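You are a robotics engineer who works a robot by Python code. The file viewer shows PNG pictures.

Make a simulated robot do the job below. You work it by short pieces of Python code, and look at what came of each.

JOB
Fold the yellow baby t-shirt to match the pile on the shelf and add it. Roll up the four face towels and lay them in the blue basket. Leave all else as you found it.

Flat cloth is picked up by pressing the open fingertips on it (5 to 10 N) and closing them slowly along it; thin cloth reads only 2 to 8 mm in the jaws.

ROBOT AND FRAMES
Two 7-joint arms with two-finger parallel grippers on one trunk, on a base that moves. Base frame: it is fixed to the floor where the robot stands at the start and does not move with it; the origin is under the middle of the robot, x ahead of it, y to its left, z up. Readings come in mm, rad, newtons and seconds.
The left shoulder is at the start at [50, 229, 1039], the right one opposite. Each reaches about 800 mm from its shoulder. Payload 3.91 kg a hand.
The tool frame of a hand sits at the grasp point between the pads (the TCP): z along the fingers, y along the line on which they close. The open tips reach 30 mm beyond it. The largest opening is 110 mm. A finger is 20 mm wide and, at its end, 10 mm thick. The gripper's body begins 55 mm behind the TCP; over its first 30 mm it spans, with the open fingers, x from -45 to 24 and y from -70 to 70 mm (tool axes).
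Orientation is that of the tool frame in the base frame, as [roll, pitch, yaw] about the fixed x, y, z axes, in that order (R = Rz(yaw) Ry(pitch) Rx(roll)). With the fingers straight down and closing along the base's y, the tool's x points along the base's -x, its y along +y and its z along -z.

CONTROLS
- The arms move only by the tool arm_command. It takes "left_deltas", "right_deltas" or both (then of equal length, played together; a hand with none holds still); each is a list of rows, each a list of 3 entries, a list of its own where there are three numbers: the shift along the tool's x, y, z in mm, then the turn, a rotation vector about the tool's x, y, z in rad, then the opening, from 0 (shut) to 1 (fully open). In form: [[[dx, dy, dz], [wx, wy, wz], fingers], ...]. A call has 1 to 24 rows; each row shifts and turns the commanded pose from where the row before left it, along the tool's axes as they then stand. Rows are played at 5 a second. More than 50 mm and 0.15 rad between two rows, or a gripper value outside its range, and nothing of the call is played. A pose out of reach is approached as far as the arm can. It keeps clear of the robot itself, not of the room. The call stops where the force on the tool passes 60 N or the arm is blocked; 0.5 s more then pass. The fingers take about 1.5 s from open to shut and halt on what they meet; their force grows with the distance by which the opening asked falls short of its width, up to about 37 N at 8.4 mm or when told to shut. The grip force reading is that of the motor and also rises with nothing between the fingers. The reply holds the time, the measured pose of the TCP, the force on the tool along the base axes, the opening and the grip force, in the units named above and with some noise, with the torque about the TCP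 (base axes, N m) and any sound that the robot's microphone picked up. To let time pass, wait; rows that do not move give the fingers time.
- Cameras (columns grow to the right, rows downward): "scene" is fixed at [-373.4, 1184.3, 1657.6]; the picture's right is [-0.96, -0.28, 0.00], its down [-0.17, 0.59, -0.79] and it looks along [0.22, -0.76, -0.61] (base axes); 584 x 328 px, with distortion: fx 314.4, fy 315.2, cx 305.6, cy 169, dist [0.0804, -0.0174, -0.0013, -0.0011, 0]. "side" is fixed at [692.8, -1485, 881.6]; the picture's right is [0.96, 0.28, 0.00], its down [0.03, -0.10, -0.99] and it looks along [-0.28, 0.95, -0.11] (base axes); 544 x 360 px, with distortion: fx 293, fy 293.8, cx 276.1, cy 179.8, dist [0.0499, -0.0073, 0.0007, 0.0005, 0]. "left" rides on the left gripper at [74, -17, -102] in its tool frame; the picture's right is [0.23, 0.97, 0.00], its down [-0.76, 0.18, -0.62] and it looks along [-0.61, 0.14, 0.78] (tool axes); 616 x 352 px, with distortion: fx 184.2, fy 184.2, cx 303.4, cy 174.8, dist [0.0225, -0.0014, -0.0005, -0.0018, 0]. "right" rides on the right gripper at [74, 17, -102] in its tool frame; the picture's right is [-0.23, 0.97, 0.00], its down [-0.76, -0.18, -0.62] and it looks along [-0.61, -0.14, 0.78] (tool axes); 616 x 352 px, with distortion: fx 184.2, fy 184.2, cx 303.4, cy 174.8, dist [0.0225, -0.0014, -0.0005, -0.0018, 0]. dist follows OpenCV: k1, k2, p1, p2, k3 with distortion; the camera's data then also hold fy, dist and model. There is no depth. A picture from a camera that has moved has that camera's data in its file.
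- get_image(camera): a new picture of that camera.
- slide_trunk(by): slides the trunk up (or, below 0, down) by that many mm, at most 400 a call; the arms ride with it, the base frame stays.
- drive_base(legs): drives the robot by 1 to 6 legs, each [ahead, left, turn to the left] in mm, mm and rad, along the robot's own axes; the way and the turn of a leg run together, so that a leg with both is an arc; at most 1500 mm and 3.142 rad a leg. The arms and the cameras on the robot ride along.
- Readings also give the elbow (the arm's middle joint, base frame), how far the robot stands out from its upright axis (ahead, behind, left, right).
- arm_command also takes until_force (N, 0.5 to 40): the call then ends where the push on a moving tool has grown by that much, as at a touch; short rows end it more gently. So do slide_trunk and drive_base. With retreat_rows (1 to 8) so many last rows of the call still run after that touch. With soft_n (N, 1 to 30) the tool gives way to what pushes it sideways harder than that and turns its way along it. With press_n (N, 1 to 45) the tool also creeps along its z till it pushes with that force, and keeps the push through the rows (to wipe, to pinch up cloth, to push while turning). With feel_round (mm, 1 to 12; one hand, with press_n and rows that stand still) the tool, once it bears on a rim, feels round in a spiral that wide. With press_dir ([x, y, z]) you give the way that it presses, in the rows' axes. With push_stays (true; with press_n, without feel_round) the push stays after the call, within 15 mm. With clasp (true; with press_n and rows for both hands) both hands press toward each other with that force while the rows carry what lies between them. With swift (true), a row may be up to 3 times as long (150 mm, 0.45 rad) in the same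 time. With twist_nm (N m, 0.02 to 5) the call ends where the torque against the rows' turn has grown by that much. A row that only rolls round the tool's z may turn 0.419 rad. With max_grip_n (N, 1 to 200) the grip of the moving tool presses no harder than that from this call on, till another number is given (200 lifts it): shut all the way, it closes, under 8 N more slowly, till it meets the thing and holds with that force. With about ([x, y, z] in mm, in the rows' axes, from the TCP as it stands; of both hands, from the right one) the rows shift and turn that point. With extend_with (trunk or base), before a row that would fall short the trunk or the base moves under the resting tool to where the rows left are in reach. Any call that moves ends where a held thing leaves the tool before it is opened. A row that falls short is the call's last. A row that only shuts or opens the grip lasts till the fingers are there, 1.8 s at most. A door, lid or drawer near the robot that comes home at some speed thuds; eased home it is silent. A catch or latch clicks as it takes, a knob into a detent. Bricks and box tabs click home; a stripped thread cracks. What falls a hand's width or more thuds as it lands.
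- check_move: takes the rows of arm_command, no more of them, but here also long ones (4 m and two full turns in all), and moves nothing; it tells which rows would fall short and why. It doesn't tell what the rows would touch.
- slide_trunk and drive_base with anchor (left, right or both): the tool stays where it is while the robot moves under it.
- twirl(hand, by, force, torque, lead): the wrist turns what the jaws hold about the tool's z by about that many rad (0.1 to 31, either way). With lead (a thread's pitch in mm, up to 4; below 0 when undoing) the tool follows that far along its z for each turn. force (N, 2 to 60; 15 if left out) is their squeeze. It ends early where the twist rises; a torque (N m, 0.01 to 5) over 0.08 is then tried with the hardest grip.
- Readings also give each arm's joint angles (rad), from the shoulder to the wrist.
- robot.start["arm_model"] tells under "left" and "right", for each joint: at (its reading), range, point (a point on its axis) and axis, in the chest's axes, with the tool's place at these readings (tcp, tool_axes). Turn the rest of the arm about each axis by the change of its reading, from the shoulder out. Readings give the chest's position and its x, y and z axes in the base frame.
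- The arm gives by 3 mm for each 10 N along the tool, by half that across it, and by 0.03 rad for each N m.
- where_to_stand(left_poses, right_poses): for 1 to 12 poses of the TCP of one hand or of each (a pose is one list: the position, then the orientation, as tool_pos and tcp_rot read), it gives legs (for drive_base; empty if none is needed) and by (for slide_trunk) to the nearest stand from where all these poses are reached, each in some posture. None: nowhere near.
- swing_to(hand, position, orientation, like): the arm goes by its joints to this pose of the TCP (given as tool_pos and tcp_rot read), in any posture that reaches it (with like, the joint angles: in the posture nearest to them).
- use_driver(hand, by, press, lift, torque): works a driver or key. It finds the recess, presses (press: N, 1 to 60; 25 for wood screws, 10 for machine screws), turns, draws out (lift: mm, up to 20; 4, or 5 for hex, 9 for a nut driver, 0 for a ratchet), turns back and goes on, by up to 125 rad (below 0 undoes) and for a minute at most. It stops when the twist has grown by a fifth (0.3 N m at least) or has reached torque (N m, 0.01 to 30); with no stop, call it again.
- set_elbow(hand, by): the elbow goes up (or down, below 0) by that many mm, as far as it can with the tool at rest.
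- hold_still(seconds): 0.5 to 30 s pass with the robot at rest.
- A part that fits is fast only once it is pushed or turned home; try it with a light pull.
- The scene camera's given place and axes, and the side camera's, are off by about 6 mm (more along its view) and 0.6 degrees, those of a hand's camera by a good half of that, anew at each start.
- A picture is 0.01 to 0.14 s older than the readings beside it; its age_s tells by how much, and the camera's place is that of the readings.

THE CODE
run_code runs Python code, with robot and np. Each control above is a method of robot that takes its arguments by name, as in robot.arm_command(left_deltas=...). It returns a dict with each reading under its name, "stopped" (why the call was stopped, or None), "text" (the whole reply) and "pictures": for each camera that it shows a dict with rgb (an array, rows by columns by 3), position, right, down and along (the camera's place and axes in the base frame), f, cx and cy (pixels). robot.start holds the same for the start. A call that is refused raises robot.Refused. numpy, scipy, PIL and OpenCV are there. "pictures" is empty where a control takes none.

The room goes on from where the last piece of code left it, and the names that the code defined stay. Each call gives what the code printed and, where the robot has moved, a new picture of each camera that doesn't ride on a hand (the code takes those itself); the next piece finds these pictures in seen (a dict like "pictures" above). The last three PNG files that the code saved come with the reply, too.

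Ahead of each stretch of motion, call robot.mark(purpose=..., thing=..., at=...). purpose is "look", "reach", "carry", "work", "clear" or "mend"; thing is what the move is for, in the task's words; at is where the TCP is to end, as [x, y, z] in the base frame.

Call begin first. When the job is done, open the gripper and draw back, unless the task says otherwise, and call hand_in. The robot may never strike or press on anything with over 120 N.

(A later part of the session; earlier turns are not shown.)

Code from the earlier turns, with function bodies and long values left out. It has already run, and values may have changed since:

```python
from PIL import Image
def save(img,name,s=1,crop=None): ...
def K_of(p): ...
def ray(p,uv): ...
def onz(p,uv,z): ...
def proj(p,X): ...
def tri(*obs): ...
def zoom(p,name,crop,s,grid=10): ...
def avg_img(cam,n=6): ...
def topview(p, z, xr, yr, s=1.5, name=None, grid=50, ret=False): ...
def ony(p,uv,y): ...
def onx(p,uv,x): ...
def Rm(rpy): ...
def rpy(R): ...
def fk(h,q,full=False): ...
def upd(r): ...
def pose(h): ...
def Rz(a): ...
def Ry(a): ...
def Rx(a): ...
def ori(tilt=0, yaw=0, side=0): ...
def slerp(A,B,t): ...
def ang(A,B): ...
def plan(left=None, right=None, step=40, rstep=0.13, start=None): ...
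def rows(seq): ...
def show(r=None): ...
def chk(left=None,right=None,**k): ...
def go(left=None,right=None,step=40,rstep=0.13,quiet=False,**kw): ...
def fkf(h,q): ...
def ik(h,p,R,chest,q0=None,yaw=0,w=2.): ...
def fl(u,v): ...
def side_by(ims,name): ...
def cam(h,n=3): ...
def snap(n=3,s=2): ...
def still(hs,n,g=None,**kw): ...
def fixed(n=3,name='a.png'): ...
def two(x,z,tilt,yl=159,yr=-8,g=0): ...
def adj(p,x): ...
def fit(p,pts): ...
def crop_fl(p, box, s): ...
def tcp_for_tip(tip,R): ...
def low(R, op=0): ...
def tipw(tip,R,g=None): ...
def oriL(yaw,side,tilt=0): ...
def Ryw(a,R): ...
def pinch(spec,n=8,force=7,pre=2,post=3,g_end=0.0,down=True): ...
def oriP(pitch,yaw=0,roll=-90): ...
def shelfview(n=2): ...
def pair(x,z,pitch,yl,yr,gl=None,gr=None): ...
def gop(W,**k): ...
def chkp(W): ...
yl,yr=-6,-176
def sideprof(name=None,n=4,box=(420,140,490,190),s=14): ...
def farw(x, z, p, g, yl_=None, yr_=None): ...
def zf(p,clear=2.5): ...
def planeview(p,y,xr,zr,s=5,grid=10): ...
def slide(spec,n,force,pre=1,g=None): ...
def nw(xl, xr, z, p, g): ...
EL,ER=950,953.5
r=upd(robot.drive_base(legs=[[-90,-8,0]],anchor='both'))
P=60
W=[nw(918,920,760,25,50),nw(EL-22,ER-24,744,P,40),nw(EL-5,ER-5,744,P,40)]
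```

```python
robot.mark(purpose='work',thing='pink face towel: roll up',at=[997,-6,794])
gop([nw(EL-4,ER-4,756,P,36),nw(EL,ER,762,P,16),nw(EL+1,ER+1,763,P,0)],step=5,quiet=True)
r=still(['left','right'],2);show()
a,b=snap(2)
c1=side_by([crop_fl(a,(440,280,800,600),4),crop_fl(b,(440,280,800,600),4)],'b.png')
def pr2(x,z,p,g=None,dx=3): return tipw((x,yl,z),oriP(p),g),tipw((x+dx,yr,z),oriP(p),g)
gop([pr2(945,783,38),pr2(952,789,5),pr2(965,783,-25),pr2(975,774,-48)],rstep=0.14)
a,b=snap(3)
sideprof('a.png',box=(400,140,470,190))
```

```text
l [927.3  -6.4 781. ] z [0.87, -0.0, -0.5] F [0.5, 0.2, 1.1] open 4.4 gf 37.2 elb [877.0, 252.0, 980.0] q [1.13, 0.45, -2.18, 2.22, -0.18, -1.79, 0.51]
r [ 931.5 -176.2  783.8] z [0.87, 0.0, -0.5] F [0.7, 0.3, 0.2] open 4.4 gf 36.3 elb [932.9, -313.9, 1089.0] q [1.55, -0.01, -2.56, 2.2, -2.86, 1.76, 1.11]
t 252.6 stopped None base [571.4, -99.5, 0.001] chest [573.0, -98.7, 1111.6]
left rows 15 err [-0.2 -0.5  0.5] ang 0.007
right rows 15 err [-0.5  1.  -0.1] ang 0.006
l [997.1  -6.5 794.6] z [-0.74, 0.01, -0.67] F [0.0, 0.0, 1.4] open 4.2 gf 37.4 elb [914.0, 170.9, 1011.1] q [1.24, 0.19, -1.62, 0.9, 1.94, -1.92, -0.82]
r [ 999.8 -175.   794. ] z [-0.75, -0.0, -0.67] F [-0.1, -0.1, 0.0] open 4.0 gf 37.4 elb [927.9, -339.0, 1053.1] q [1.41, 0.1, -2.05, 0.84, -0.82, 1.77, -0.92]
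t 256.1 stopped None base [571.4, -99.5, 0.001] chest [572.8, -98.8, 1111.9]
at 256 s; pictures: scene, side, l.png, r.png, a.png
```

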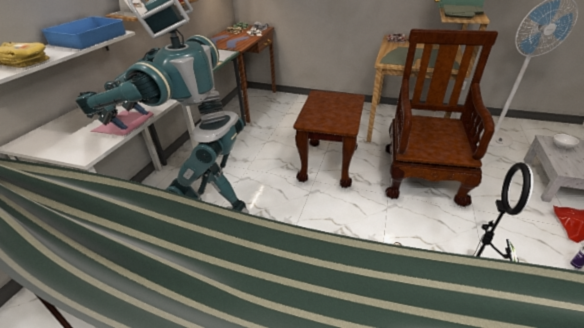

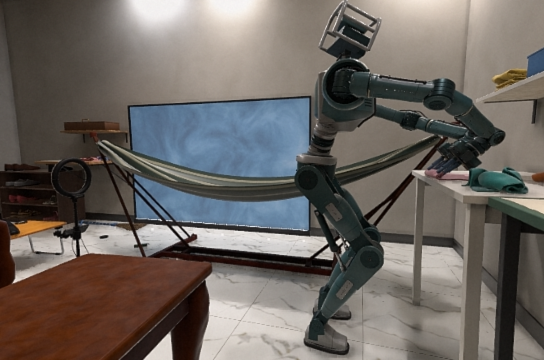

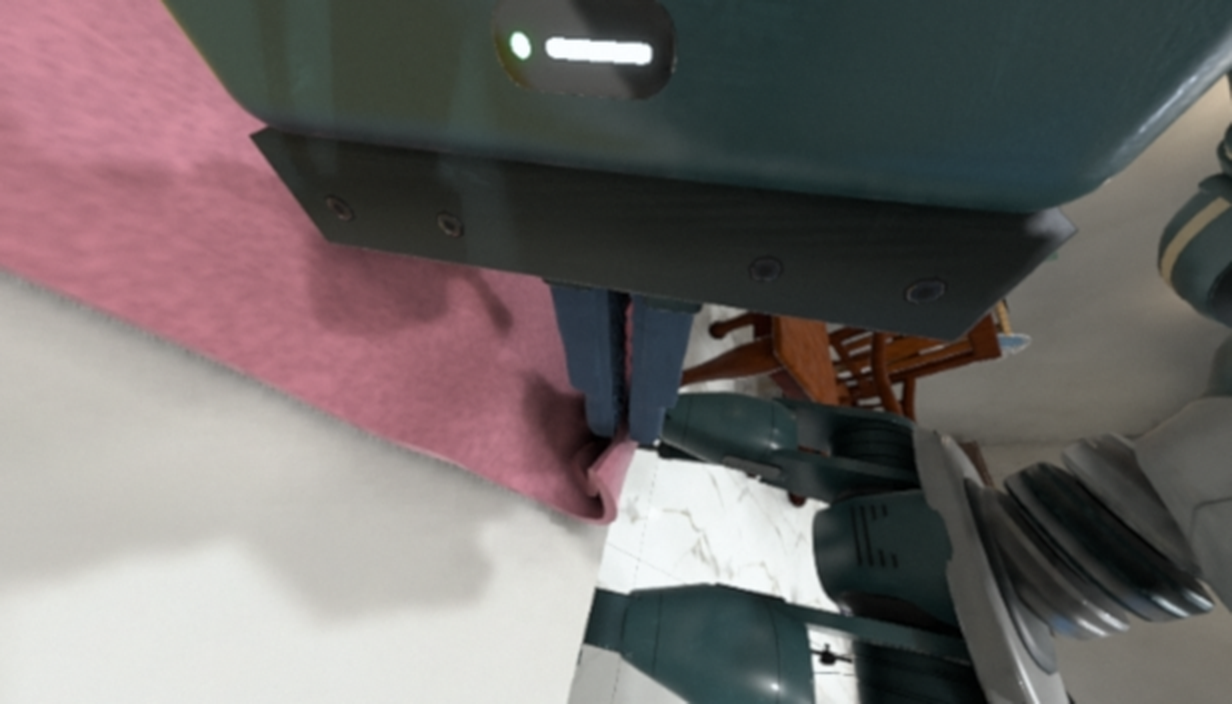

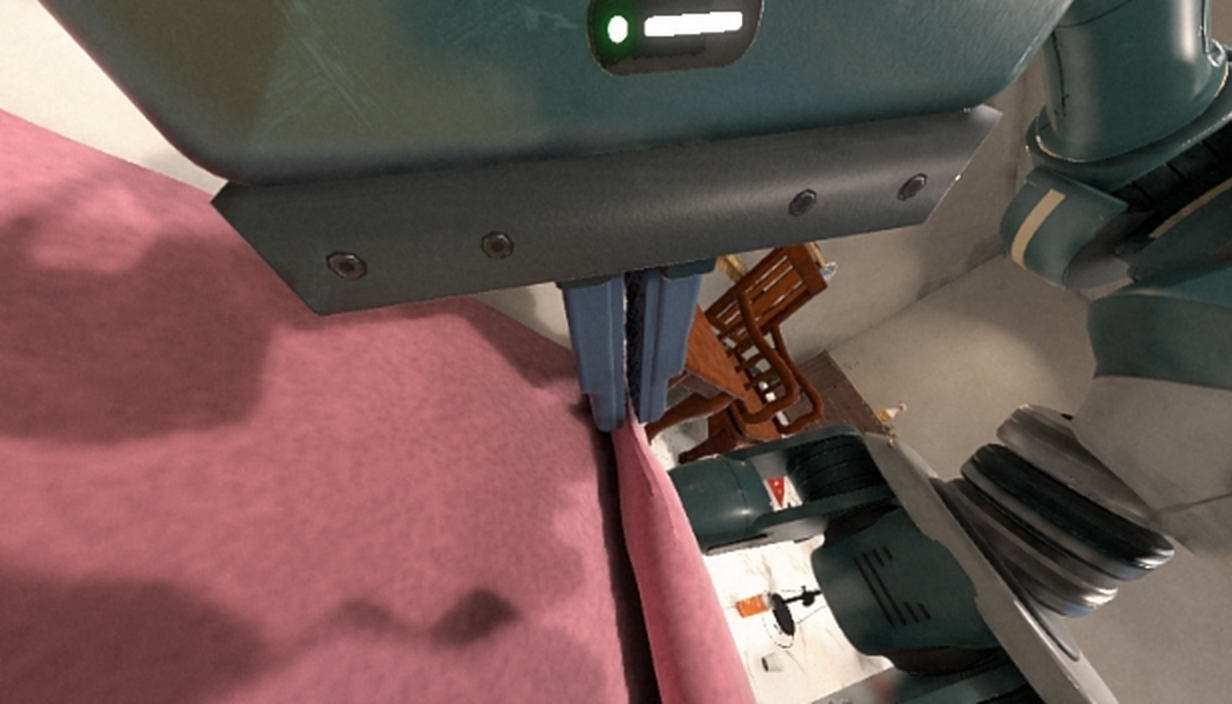

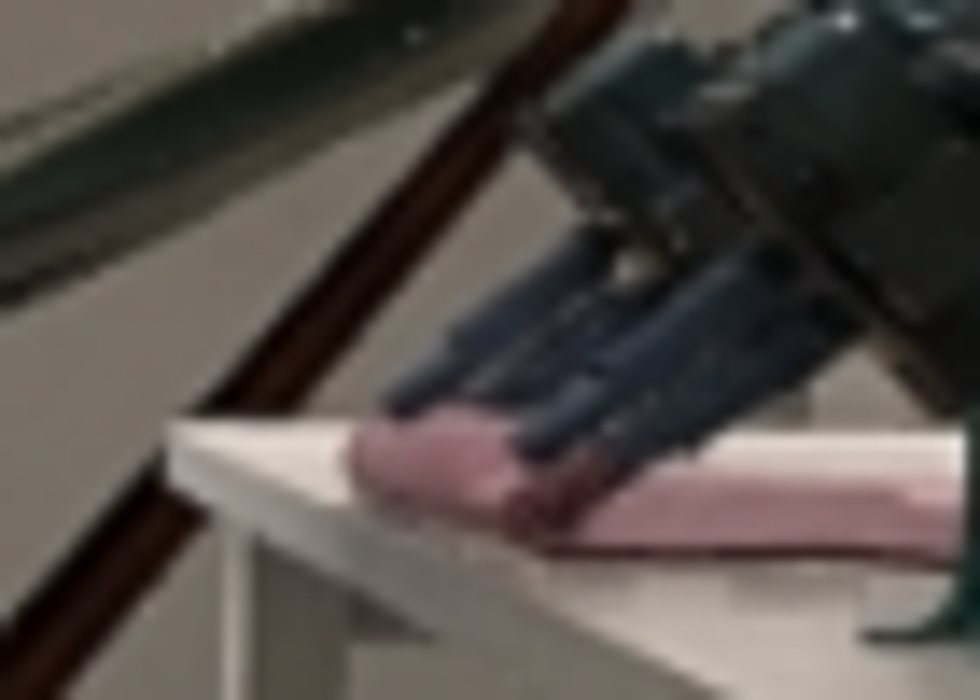

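```python
old=Image.open('b.png').copy();old.save('c.png')
a,b=snap(5)
side_by([crop_fl(a,(500,360,700,560),8),crop_fl(b,(520,340,780,700),4.4)],'a.png')
t1=topview(a,762,(920,1200),(-130,70),s=3,grid=20)
t2=topview(b,762,(920,1200),(-250,-50),s=3,grid=20)
side_by([t1,t2],'b.png');old.save('c.png')
```

```text
at 256 s; pictures: a.png, b.png, c.png
```

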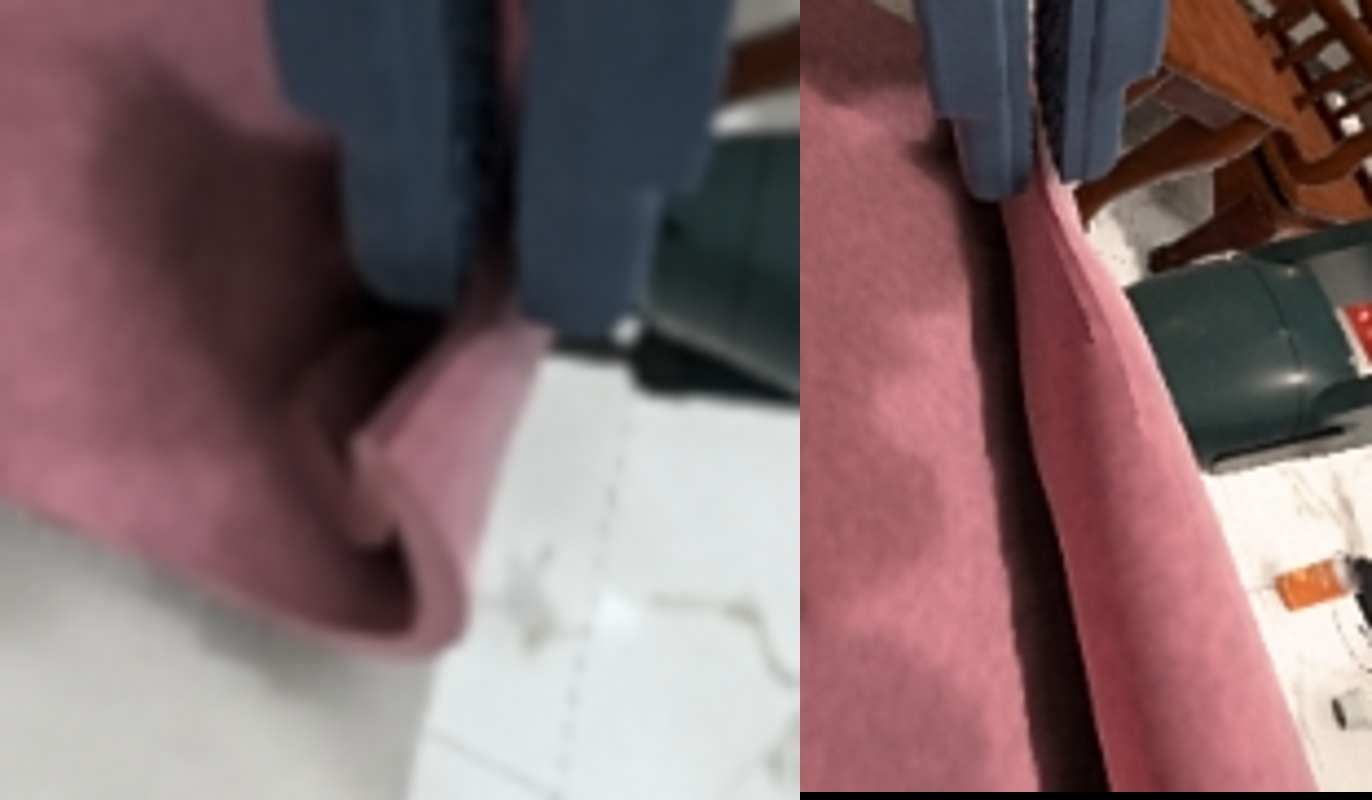

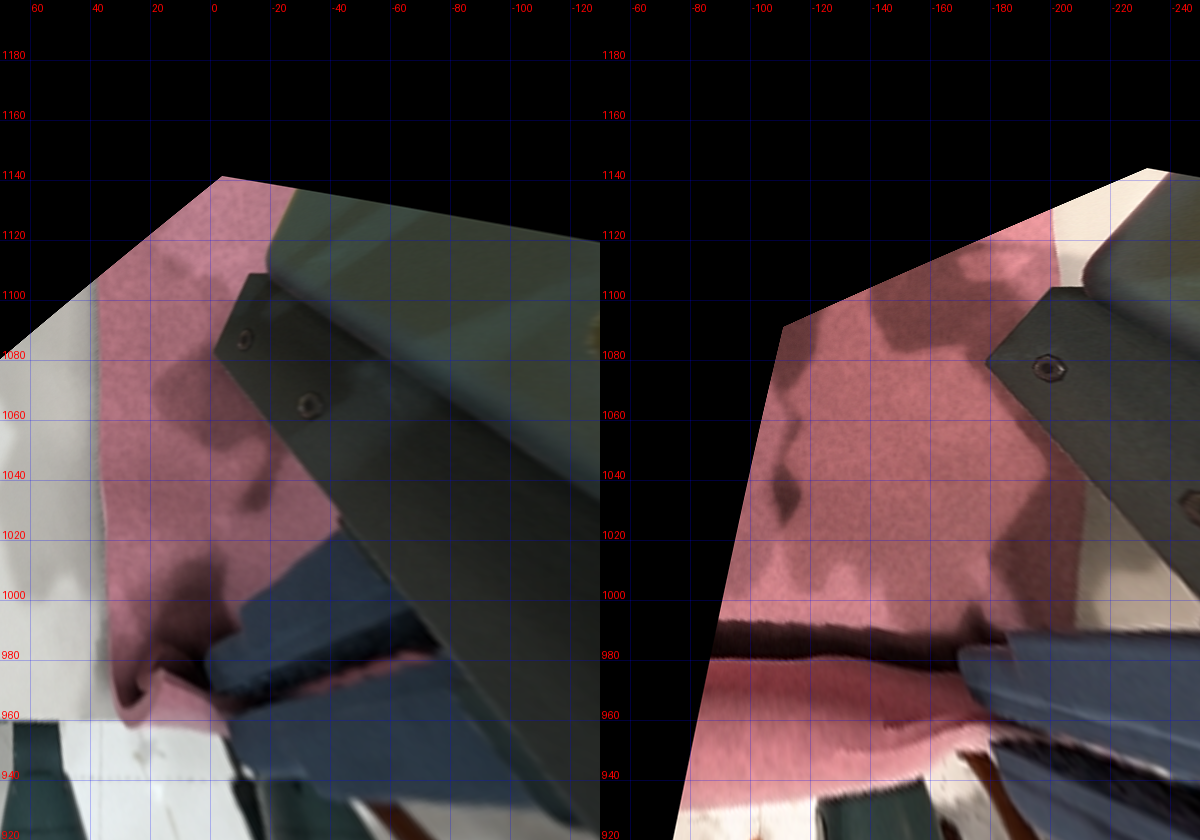

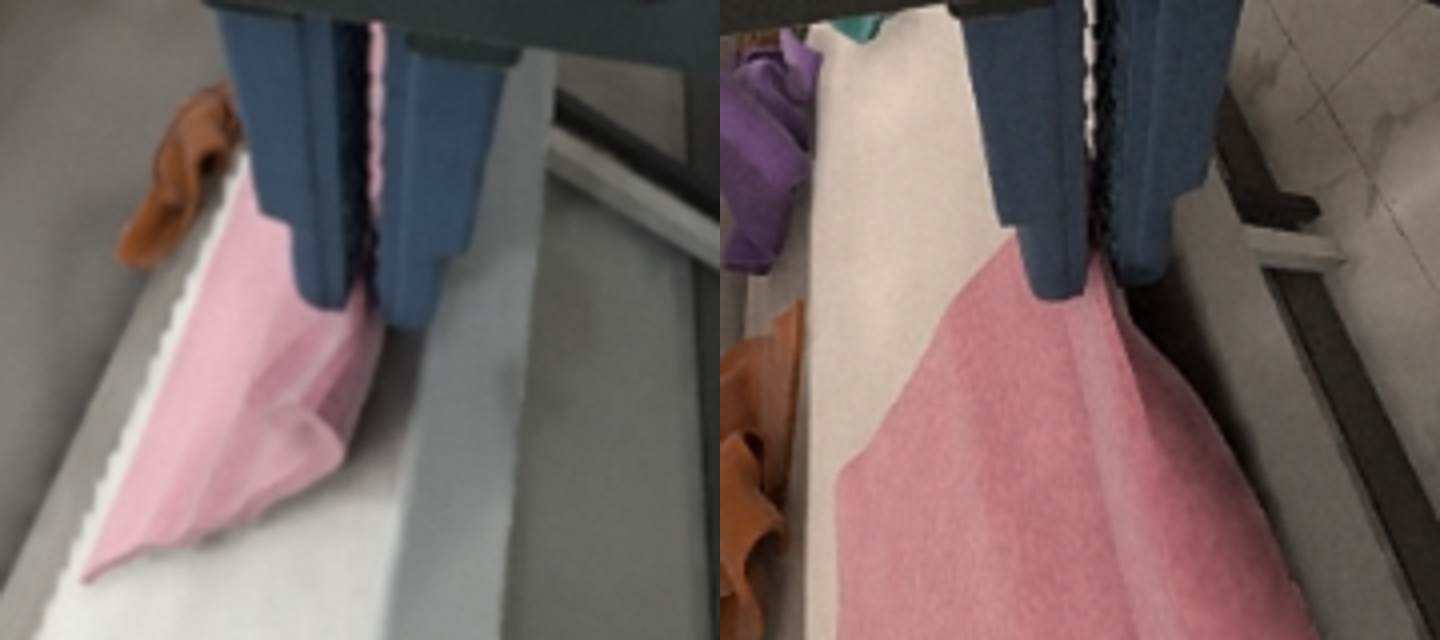

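```python
gop([pr2(984,783,-42),pr2(998,781,-42),pr2(1002,773,-44)],step=7,quiet=True)
a,b=snap(2)
side_by([crop_fl(a,(460,340,740,580),5),crop_fl(b,(460,300,780,700),3.5)],'b.png')
gop([pr2(1003,776,-44,0.13),pr2(1016,790,-36,0.2),pr2(1012,812,-10,0.3)],step=8,rstep=0.14)
a,b=snap(3)
old=Image.open('b.png').copy();old.save('b.png')
```

```text
left rows 8 err [ 0.7  0.1 -0.5] ang 0.005
right rows 8 err [ 0.6 -0.1  0.2] ang 0.003
l [1017.9   -5.9  841. ] z [-0.17, -0.0, -0.99] F [-0.1, 0.2, 0.1] open 33.2 gf 0.1 elb [903.9, 253.9, 1068.2] q [1.42, 0.47, -1.63, 1.59, 1.6, -1.52, -0.46]
r [1020.8 -176.1  841.7] z [-0.17, -0.0, -0.98] F [0.1, 0.4, -0.3] open 33.2 gf 0.0 elb [918.9, -409.1, 1161.0] q [1.78, 0.32, -2.12, 1.55, -1.18, 1.18, -0.52]
t 261.0 stopped None base [571.4, -99.5, 0.001] chest [573.2, -98.9, 1110.7]
at 261 s; pictures: scene, side, l.png, r.png, b.png
```

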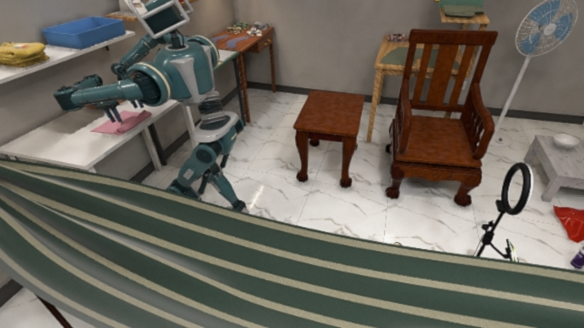

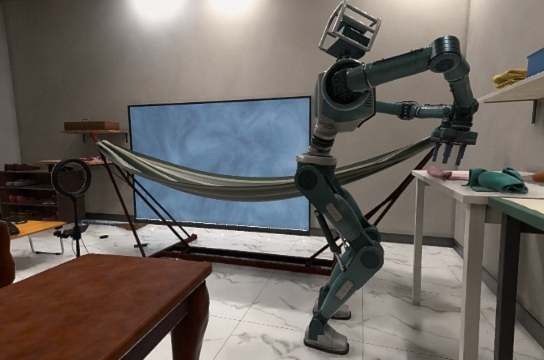

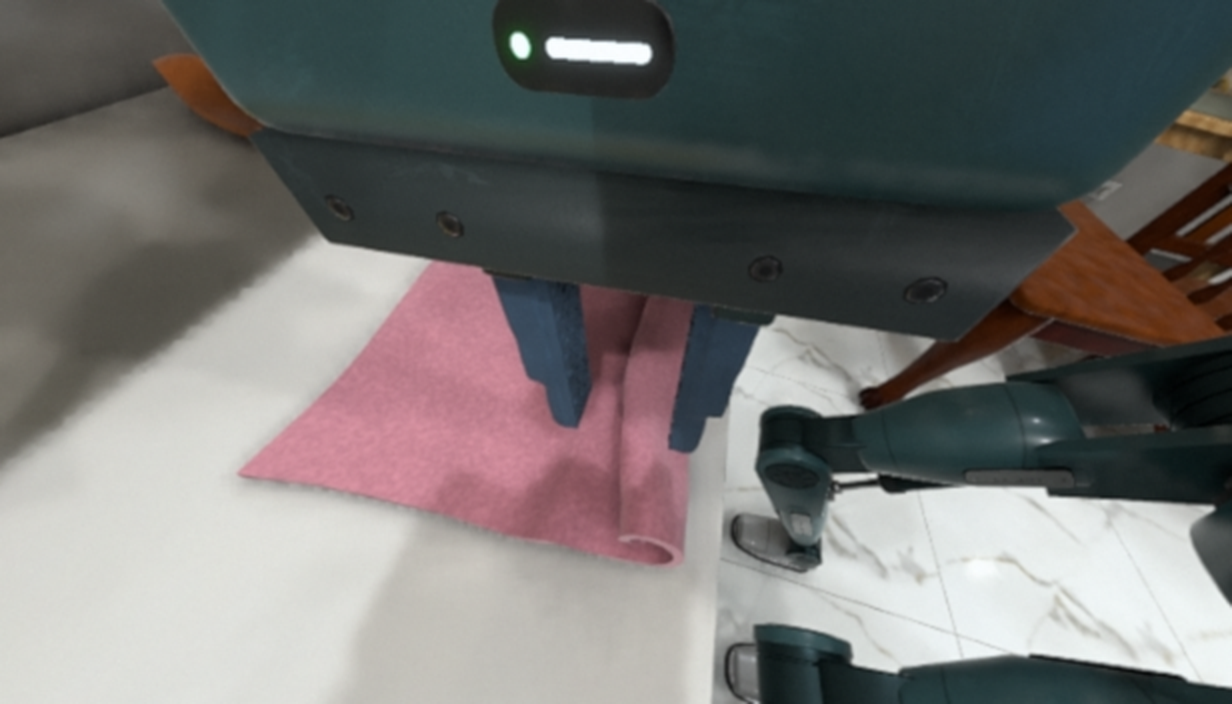

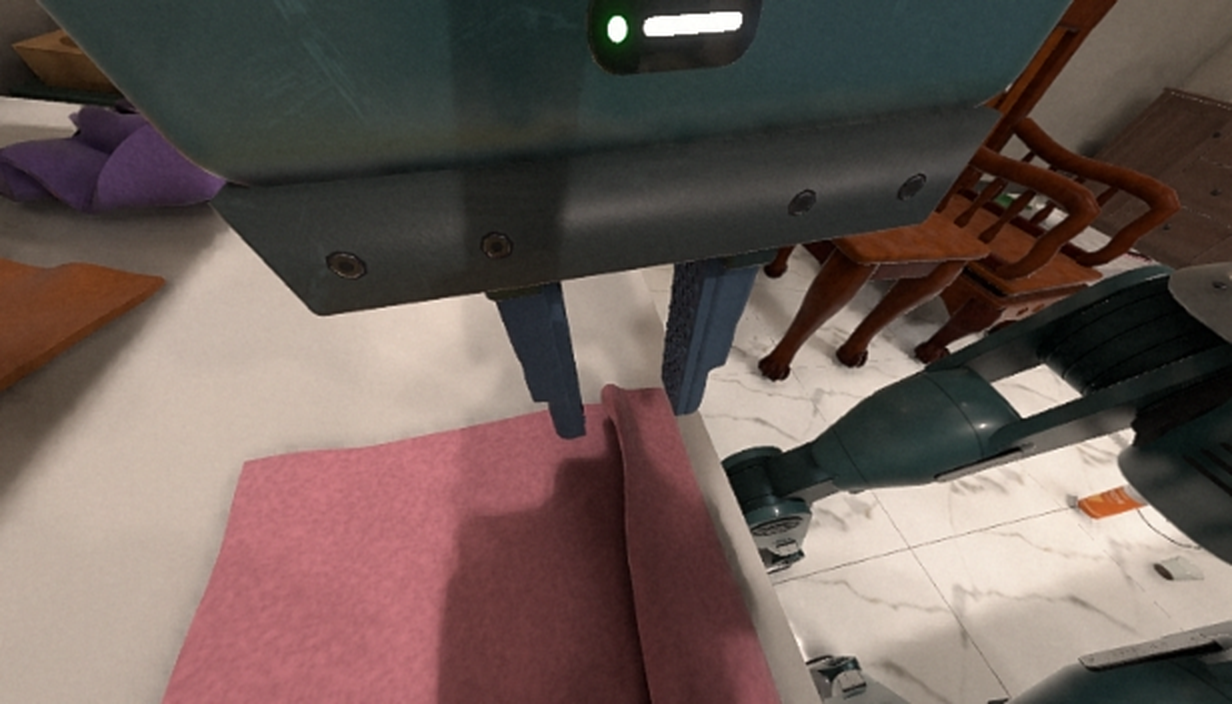

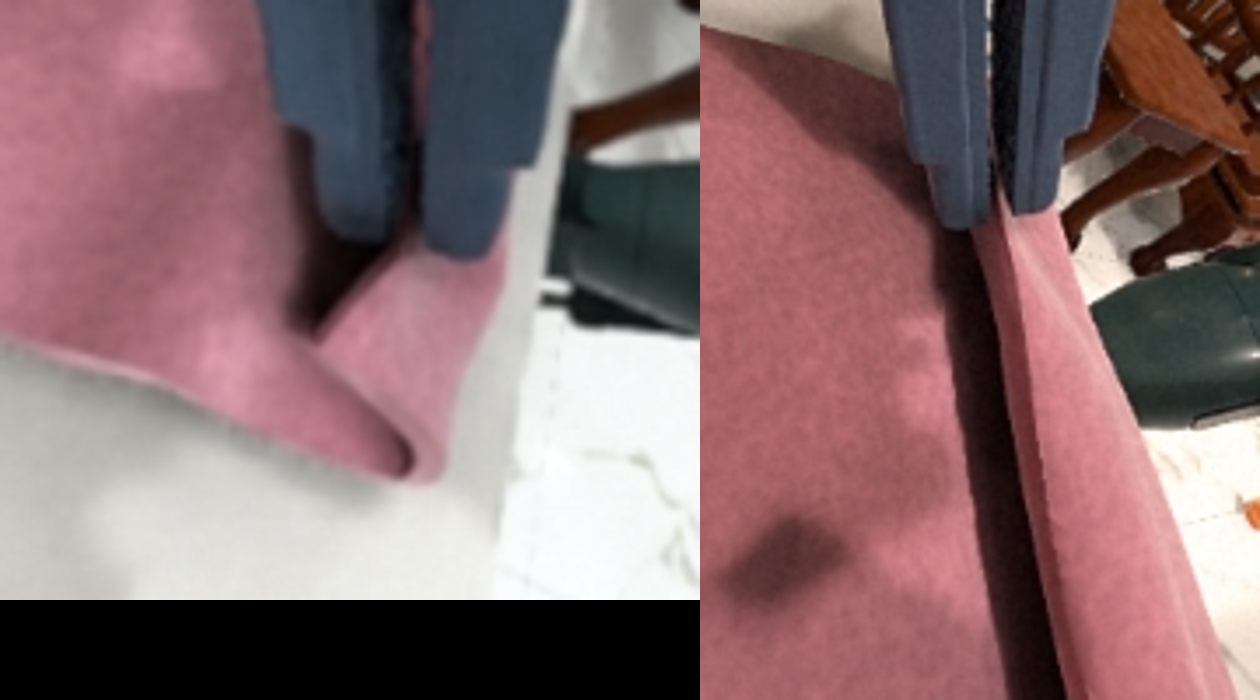

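```python
def look(z=765,xr=(930,1200),yL=31,n=4,side=(400,140,470,190)):
    a=cam('left',n);b=cam('right',n)
    t1=topview(a,z,xr,(yl-110,yl+70),s=3,grid=20)
    t2=topview(b,z,xr,(yr-70,yr+110),s=3,grid=20)
    side_by([t1,t2],'a.png')
    return a,b
a,b=look()
side_by([crop_fl(a,(580,480,720,600),10),sideprof(box=(410,150,470,185),s=14)],'b.png')
S=avg_img('scene',6)
Image.fromarray(S['rgb']).crop((75,90,165,150)).resize((1260,840),Image.BICUBIC).save('c.png')
```

```text
at 261 s; pictures: a.png, b.png, c.png
```

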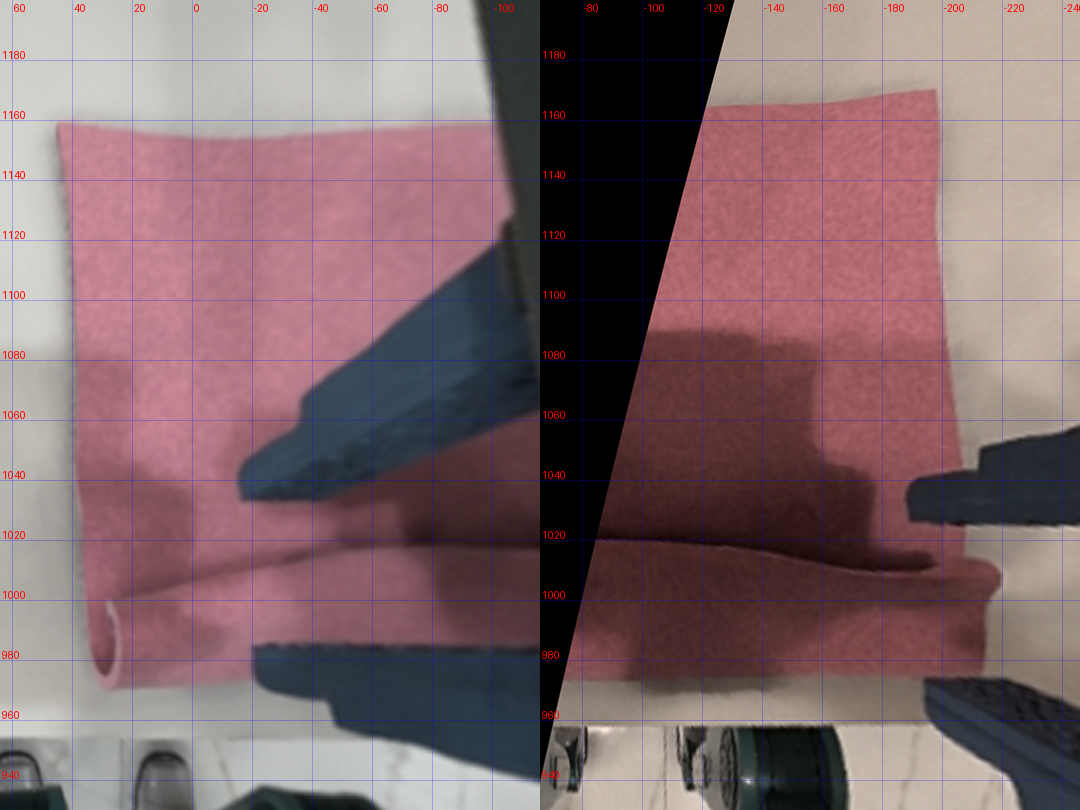

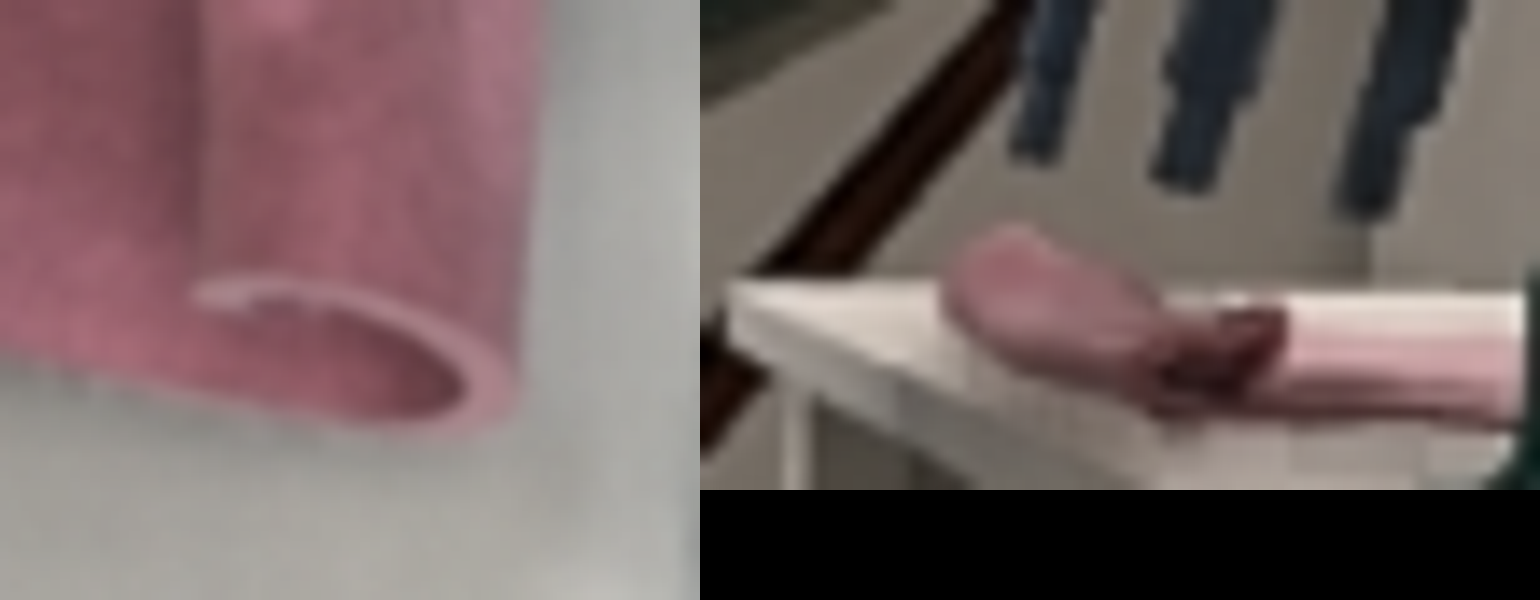

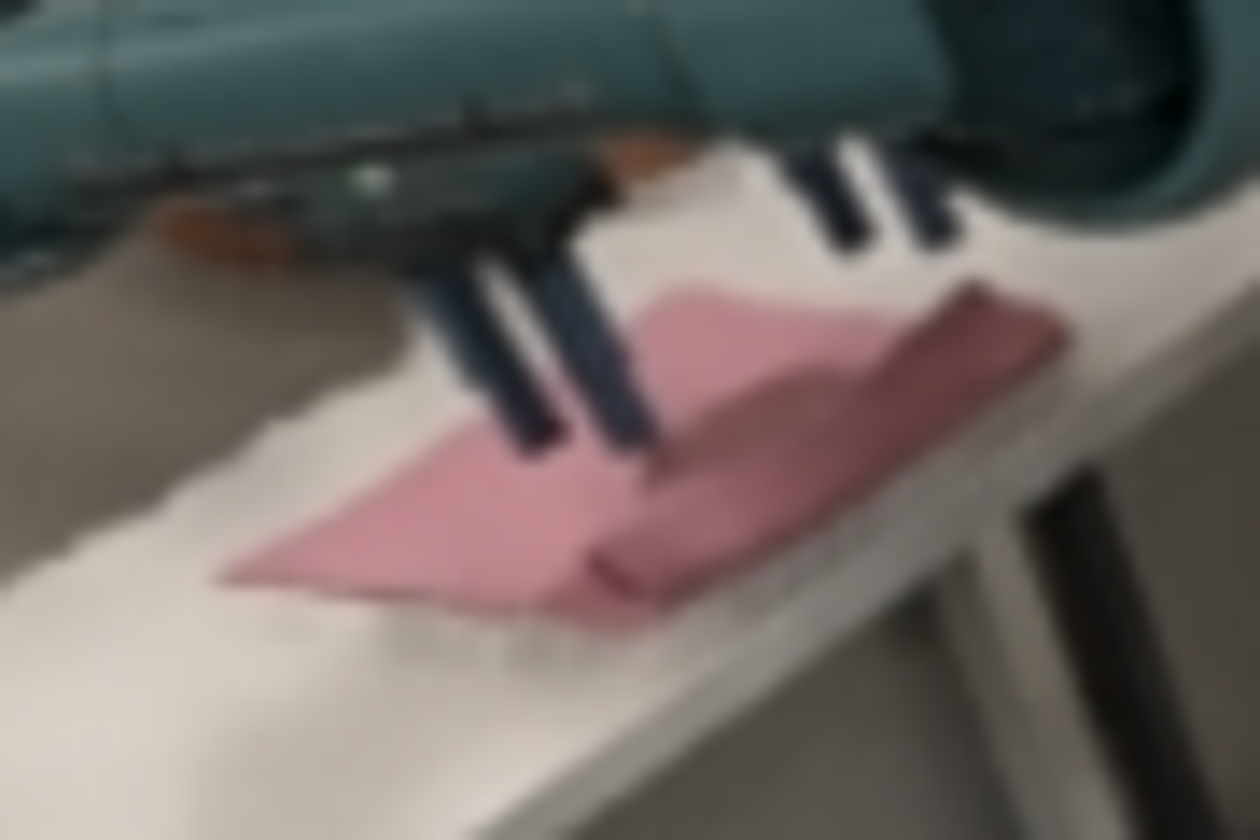

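```python
robot.mark(purpose='work',thing='pink face towel: roll up',at=[1045,-10,799])
yc=-86
def palm(x,z,g=0.45,p=0,dx=0,sp=77): 
    R=oriP(p,0,-180);return tipw((x,yc+sp,z),R,g),tipw((x+dx,yc-sp,z),R,g)
W=[(tipw((995,-2,806),oriP(-3,0,-135),0.4),tipw((997,-180,806),oriP(-3,0,-135),0.4)),palm(982,795,dx=2),palm(982,769,dx=2),palm(1045,769,dx=2)]
chkp(W)
```

```text
every row is in reach
at 261 s; pictures: scene, side
```

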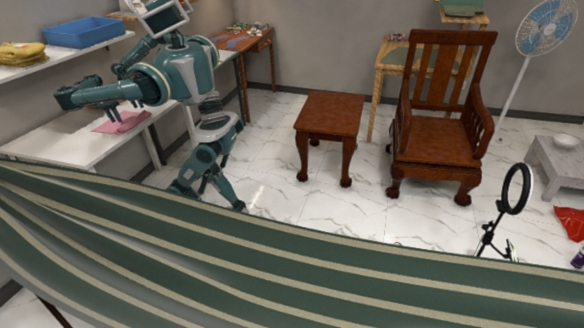

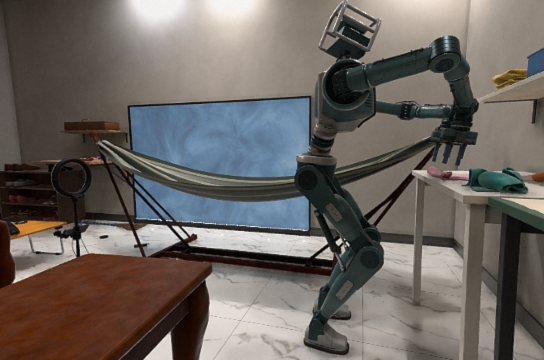

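```python
gop(W[:3],step=[40,40,12],rstep=0.145)
a0,b0=snap(2)
gop([palm(1014,769,dx=2)],step=6)
a,b=snap(2)
side_by([crop_fl(a0,(200,240,1000,704),1.8),crop_fl(b0,(230,240,1030,704),1.8)],'b.png')
a,b=snap(2)
sideprof('a.png',box=(410,150,480,190),s=14)
```

```text
left rows 15 err [-0.1 -0.2  0.1] ang 0.006
right rows 15 err [-0.5  0.2 -0.1] ang 0.004
l [981.9  -9.2 799.1] z [-0.01, -0.0, -1.0] F [0.0, 0.2, 1.3] open 47.7 gf 0.0 elb [895.1, 270.1, 1059.1] q [1.4, 0.53, -1.75, 1.83, 1.36, -1.35, -1.81]
r [ 983.5 -162.8  798.9] z [-0.0, 0.0, -1.0] F [0.1, 0.0, 0.7] open 49.3 gf 0.1 elb [921.0, -399.9, 1163.0] q [1.78, 0.29, -2.24, 1.78, -1.47, 0.94, 1.39]
t 264.6 stopped None base [571.4, -99.5, 0.001] chest [573.1, -98.8, 1110.4]
left rows 6 err [-0.2 -0.3  0.1] ang 0.007
right rows 6 err [ 0.4 -0.1  0. ] ang 0.004
l [1013.8   -9.3  799.1] z [-0.01, -0.0, -1.0] F [0.0, 0.0, 1.1] open 47.7 gf 0.1 elb [901.0, 258.8, 1063.1] q [1.41, 0.49, -1.76, 1.7, 1.4, -1.33, -1.91]
r [1016.4 -163.1  799. ] z [-0.0, -0.0, -1.0] F [0.1, 0.6, 0.3] open 49.5 gf 0.0 elb [924.0, -395.1, 1155.0] q [1.75, 0.27, -2.21, 1.65, -1.41, 0.98, 1.27]
t 266.3 stopped None base [571.4, -99.5, 0.001] chest [572.9, -98.9, 1111.5]
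at 266 s; pictures: scene, side, l.png, r.png, a.png
```

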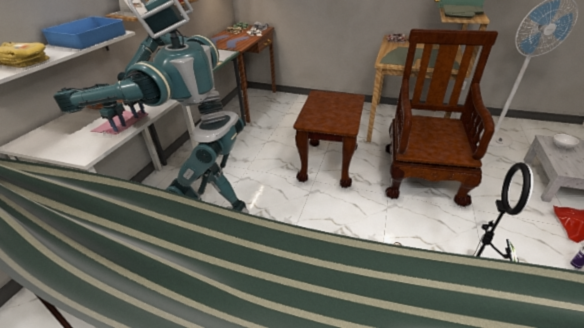

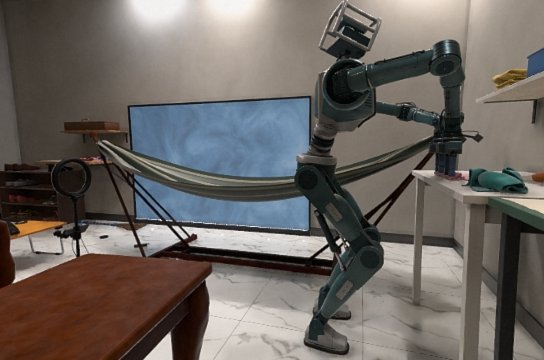

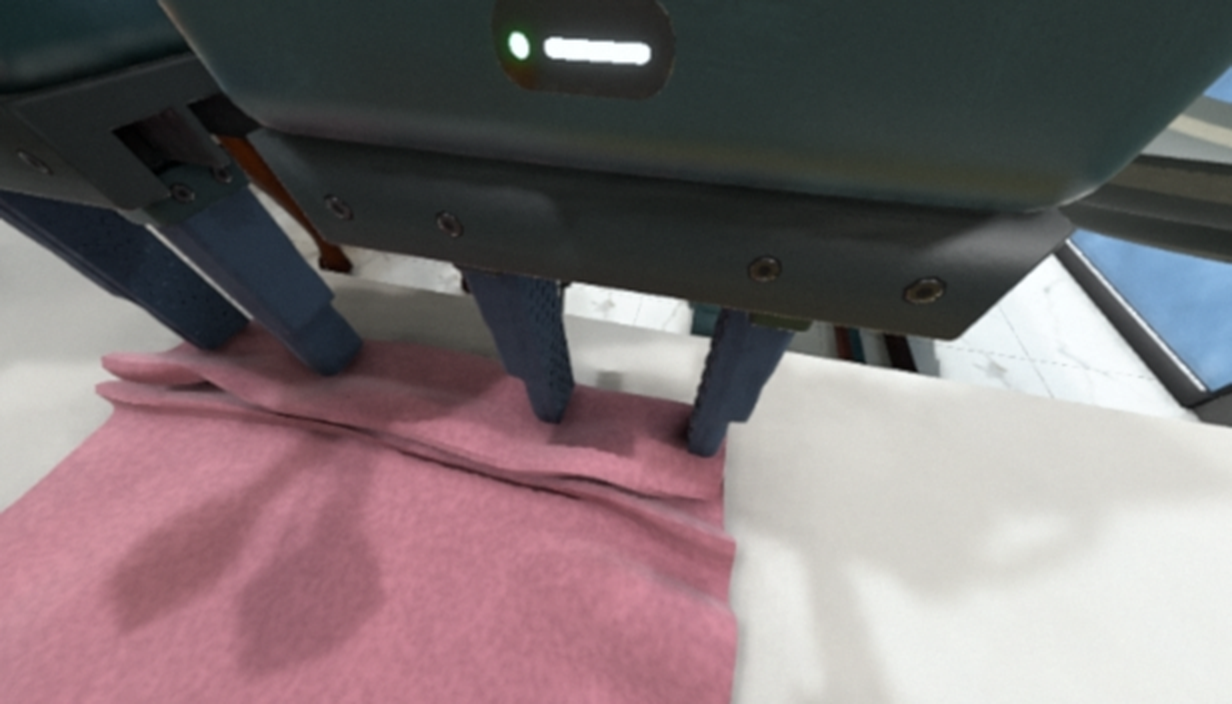

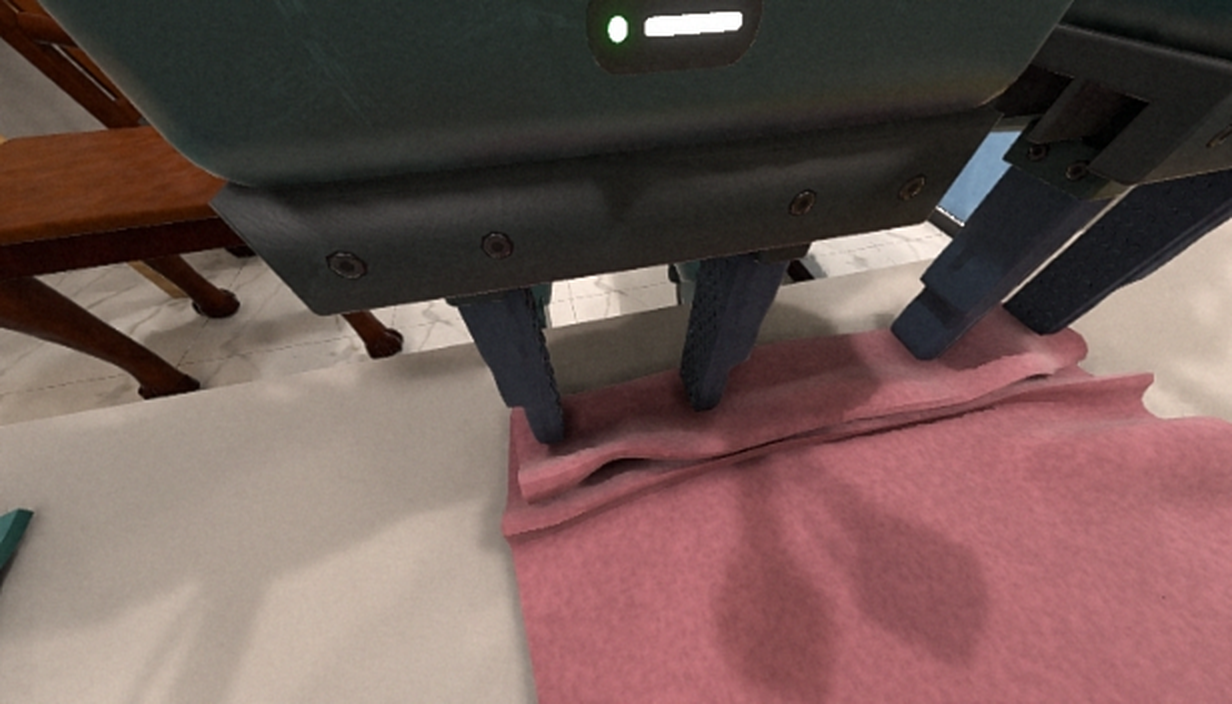

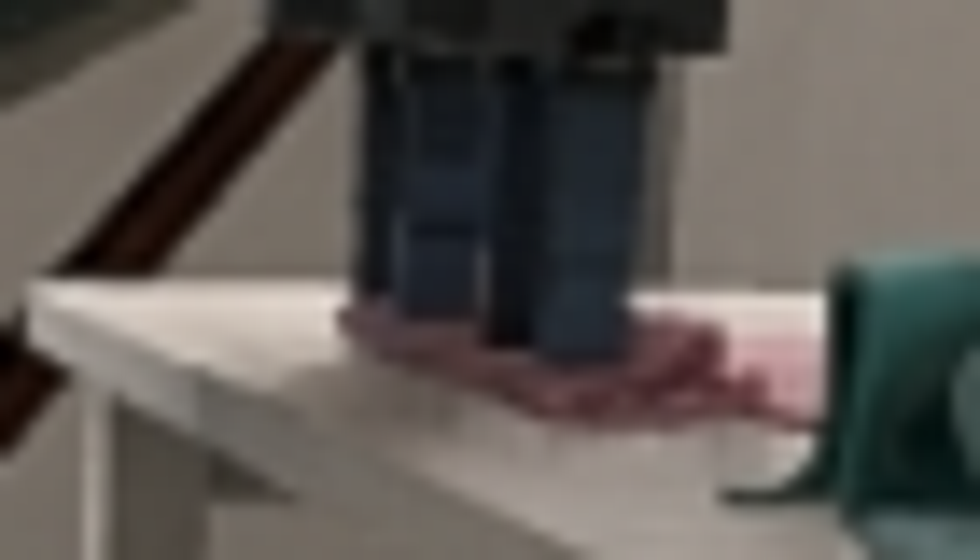

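```python
def tv2(a,b,z=765,xr=(940,1200),s=3):
    return [topview(a,z,xr,(-110,60),s=s,grid=20),topview(b,z,xr,(-240,-70),s=s,grid=20)]
a=cam('left',4);b=cam('right',4)
side_by(tv2(a0,b0),'a.png');side_by(tv2(a,b),'b.png')
side_by([crop_fl(a0,(200,240,1000,704),1.8),crop_fl(b0,(230,240,1030,704),1.8)],'c.png')
```

```text
at 266 s; pictures: a.png, b.png, c.png
```

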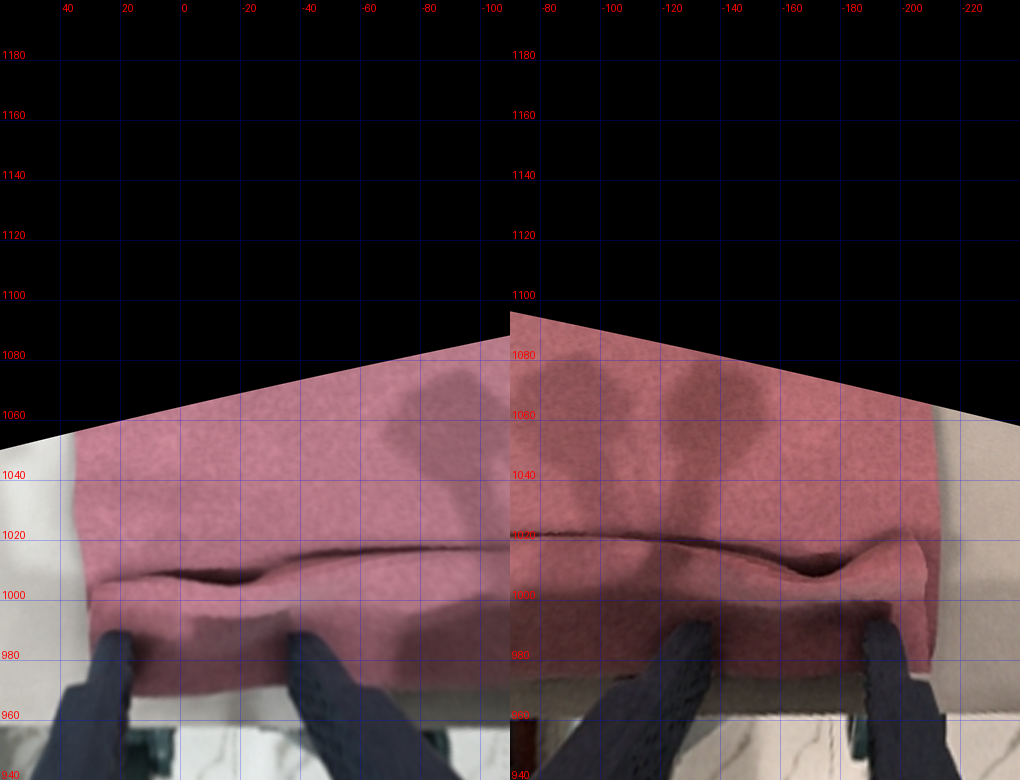

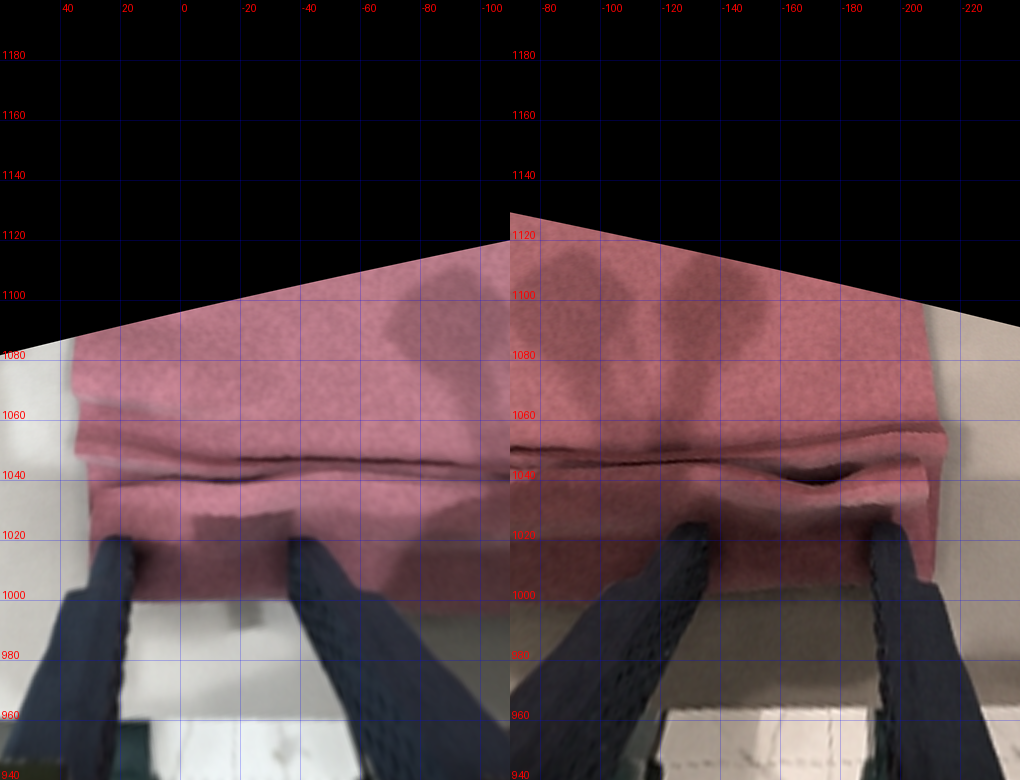

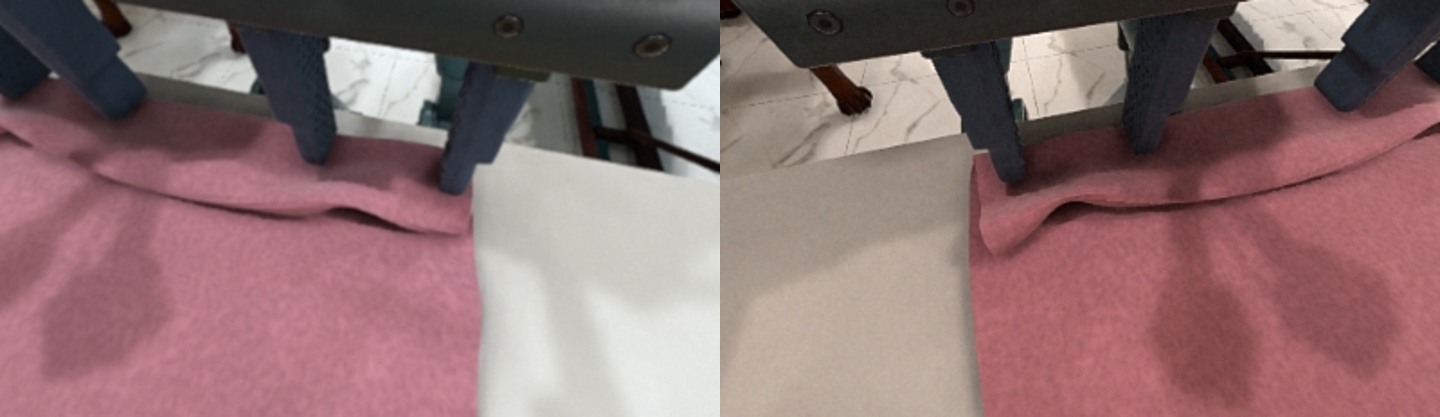

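```python
def fw(xl,xr,z,p,g):
    # inner tip edge of the far finger at (x,z)
    c=np.array([np.cos(np.radians(p)),np.sin(np.radians(p))]);out=[]
    for x,y in ((xl,yl),(xr,yr)):
        t=np.array([x,z])-max(g,6)/2*c;out.append(tipw((t[0],y,t[1]),oriP(p),g/110))
    return tuple(out)
yl,yr=-4,-172
W=[palm(1012,790,dx=2,sp=80),(tipw((1005,-2,794),oriP(0,0,-135),0.45),tipw((1008,-176,794),oriP(0,0,-135),0.45)),fw(1021,1024,786,0,50),fw(1021,1024,765,0,50)]
gop(W,step=[25,40,40,12],rstep=0.145,quiet=True)
a0,b0=cam('left',1),cam('right',1)
slide({'left':(-62,0,0),'right':(-62,0,0)},6,2,pre=2)
a,b=snap(3)
side_by([topview(a,762,(900,1200),(-110,60),s=3,grid=20),topview(b,762,(900,1200),(-240,-70),s=3,grid=20)],'a.png')
```

```text
l [934.   -4.2 796.1] z [0.01, 0.0, -1.0] F [0.4, 0.3, 2.0] open 50.8 gf 0.3 elb [880.1, 286.9, 1037.1] q [1.3, 0.59, -1.7, 2.01, 1.23, -1.42, -0.11]
r [ 937.2 -172.5  794.9] z [0.01, 0.01, -1.0] F [1.0, 0.1, 1.4] open 49.5 gf 0.1 elb [916.1, -424.9, 1149.0] q [1.74, 0.37, -2.19, 1.97, -1.65, 0.99, 0.0]
t 271.8 stopped None base [571.4, -99.5, 0.001] chest [573.3, -98.9, 1112.3]
at 272 s; pictures: scene, side, l.png, r.png, a.png
```

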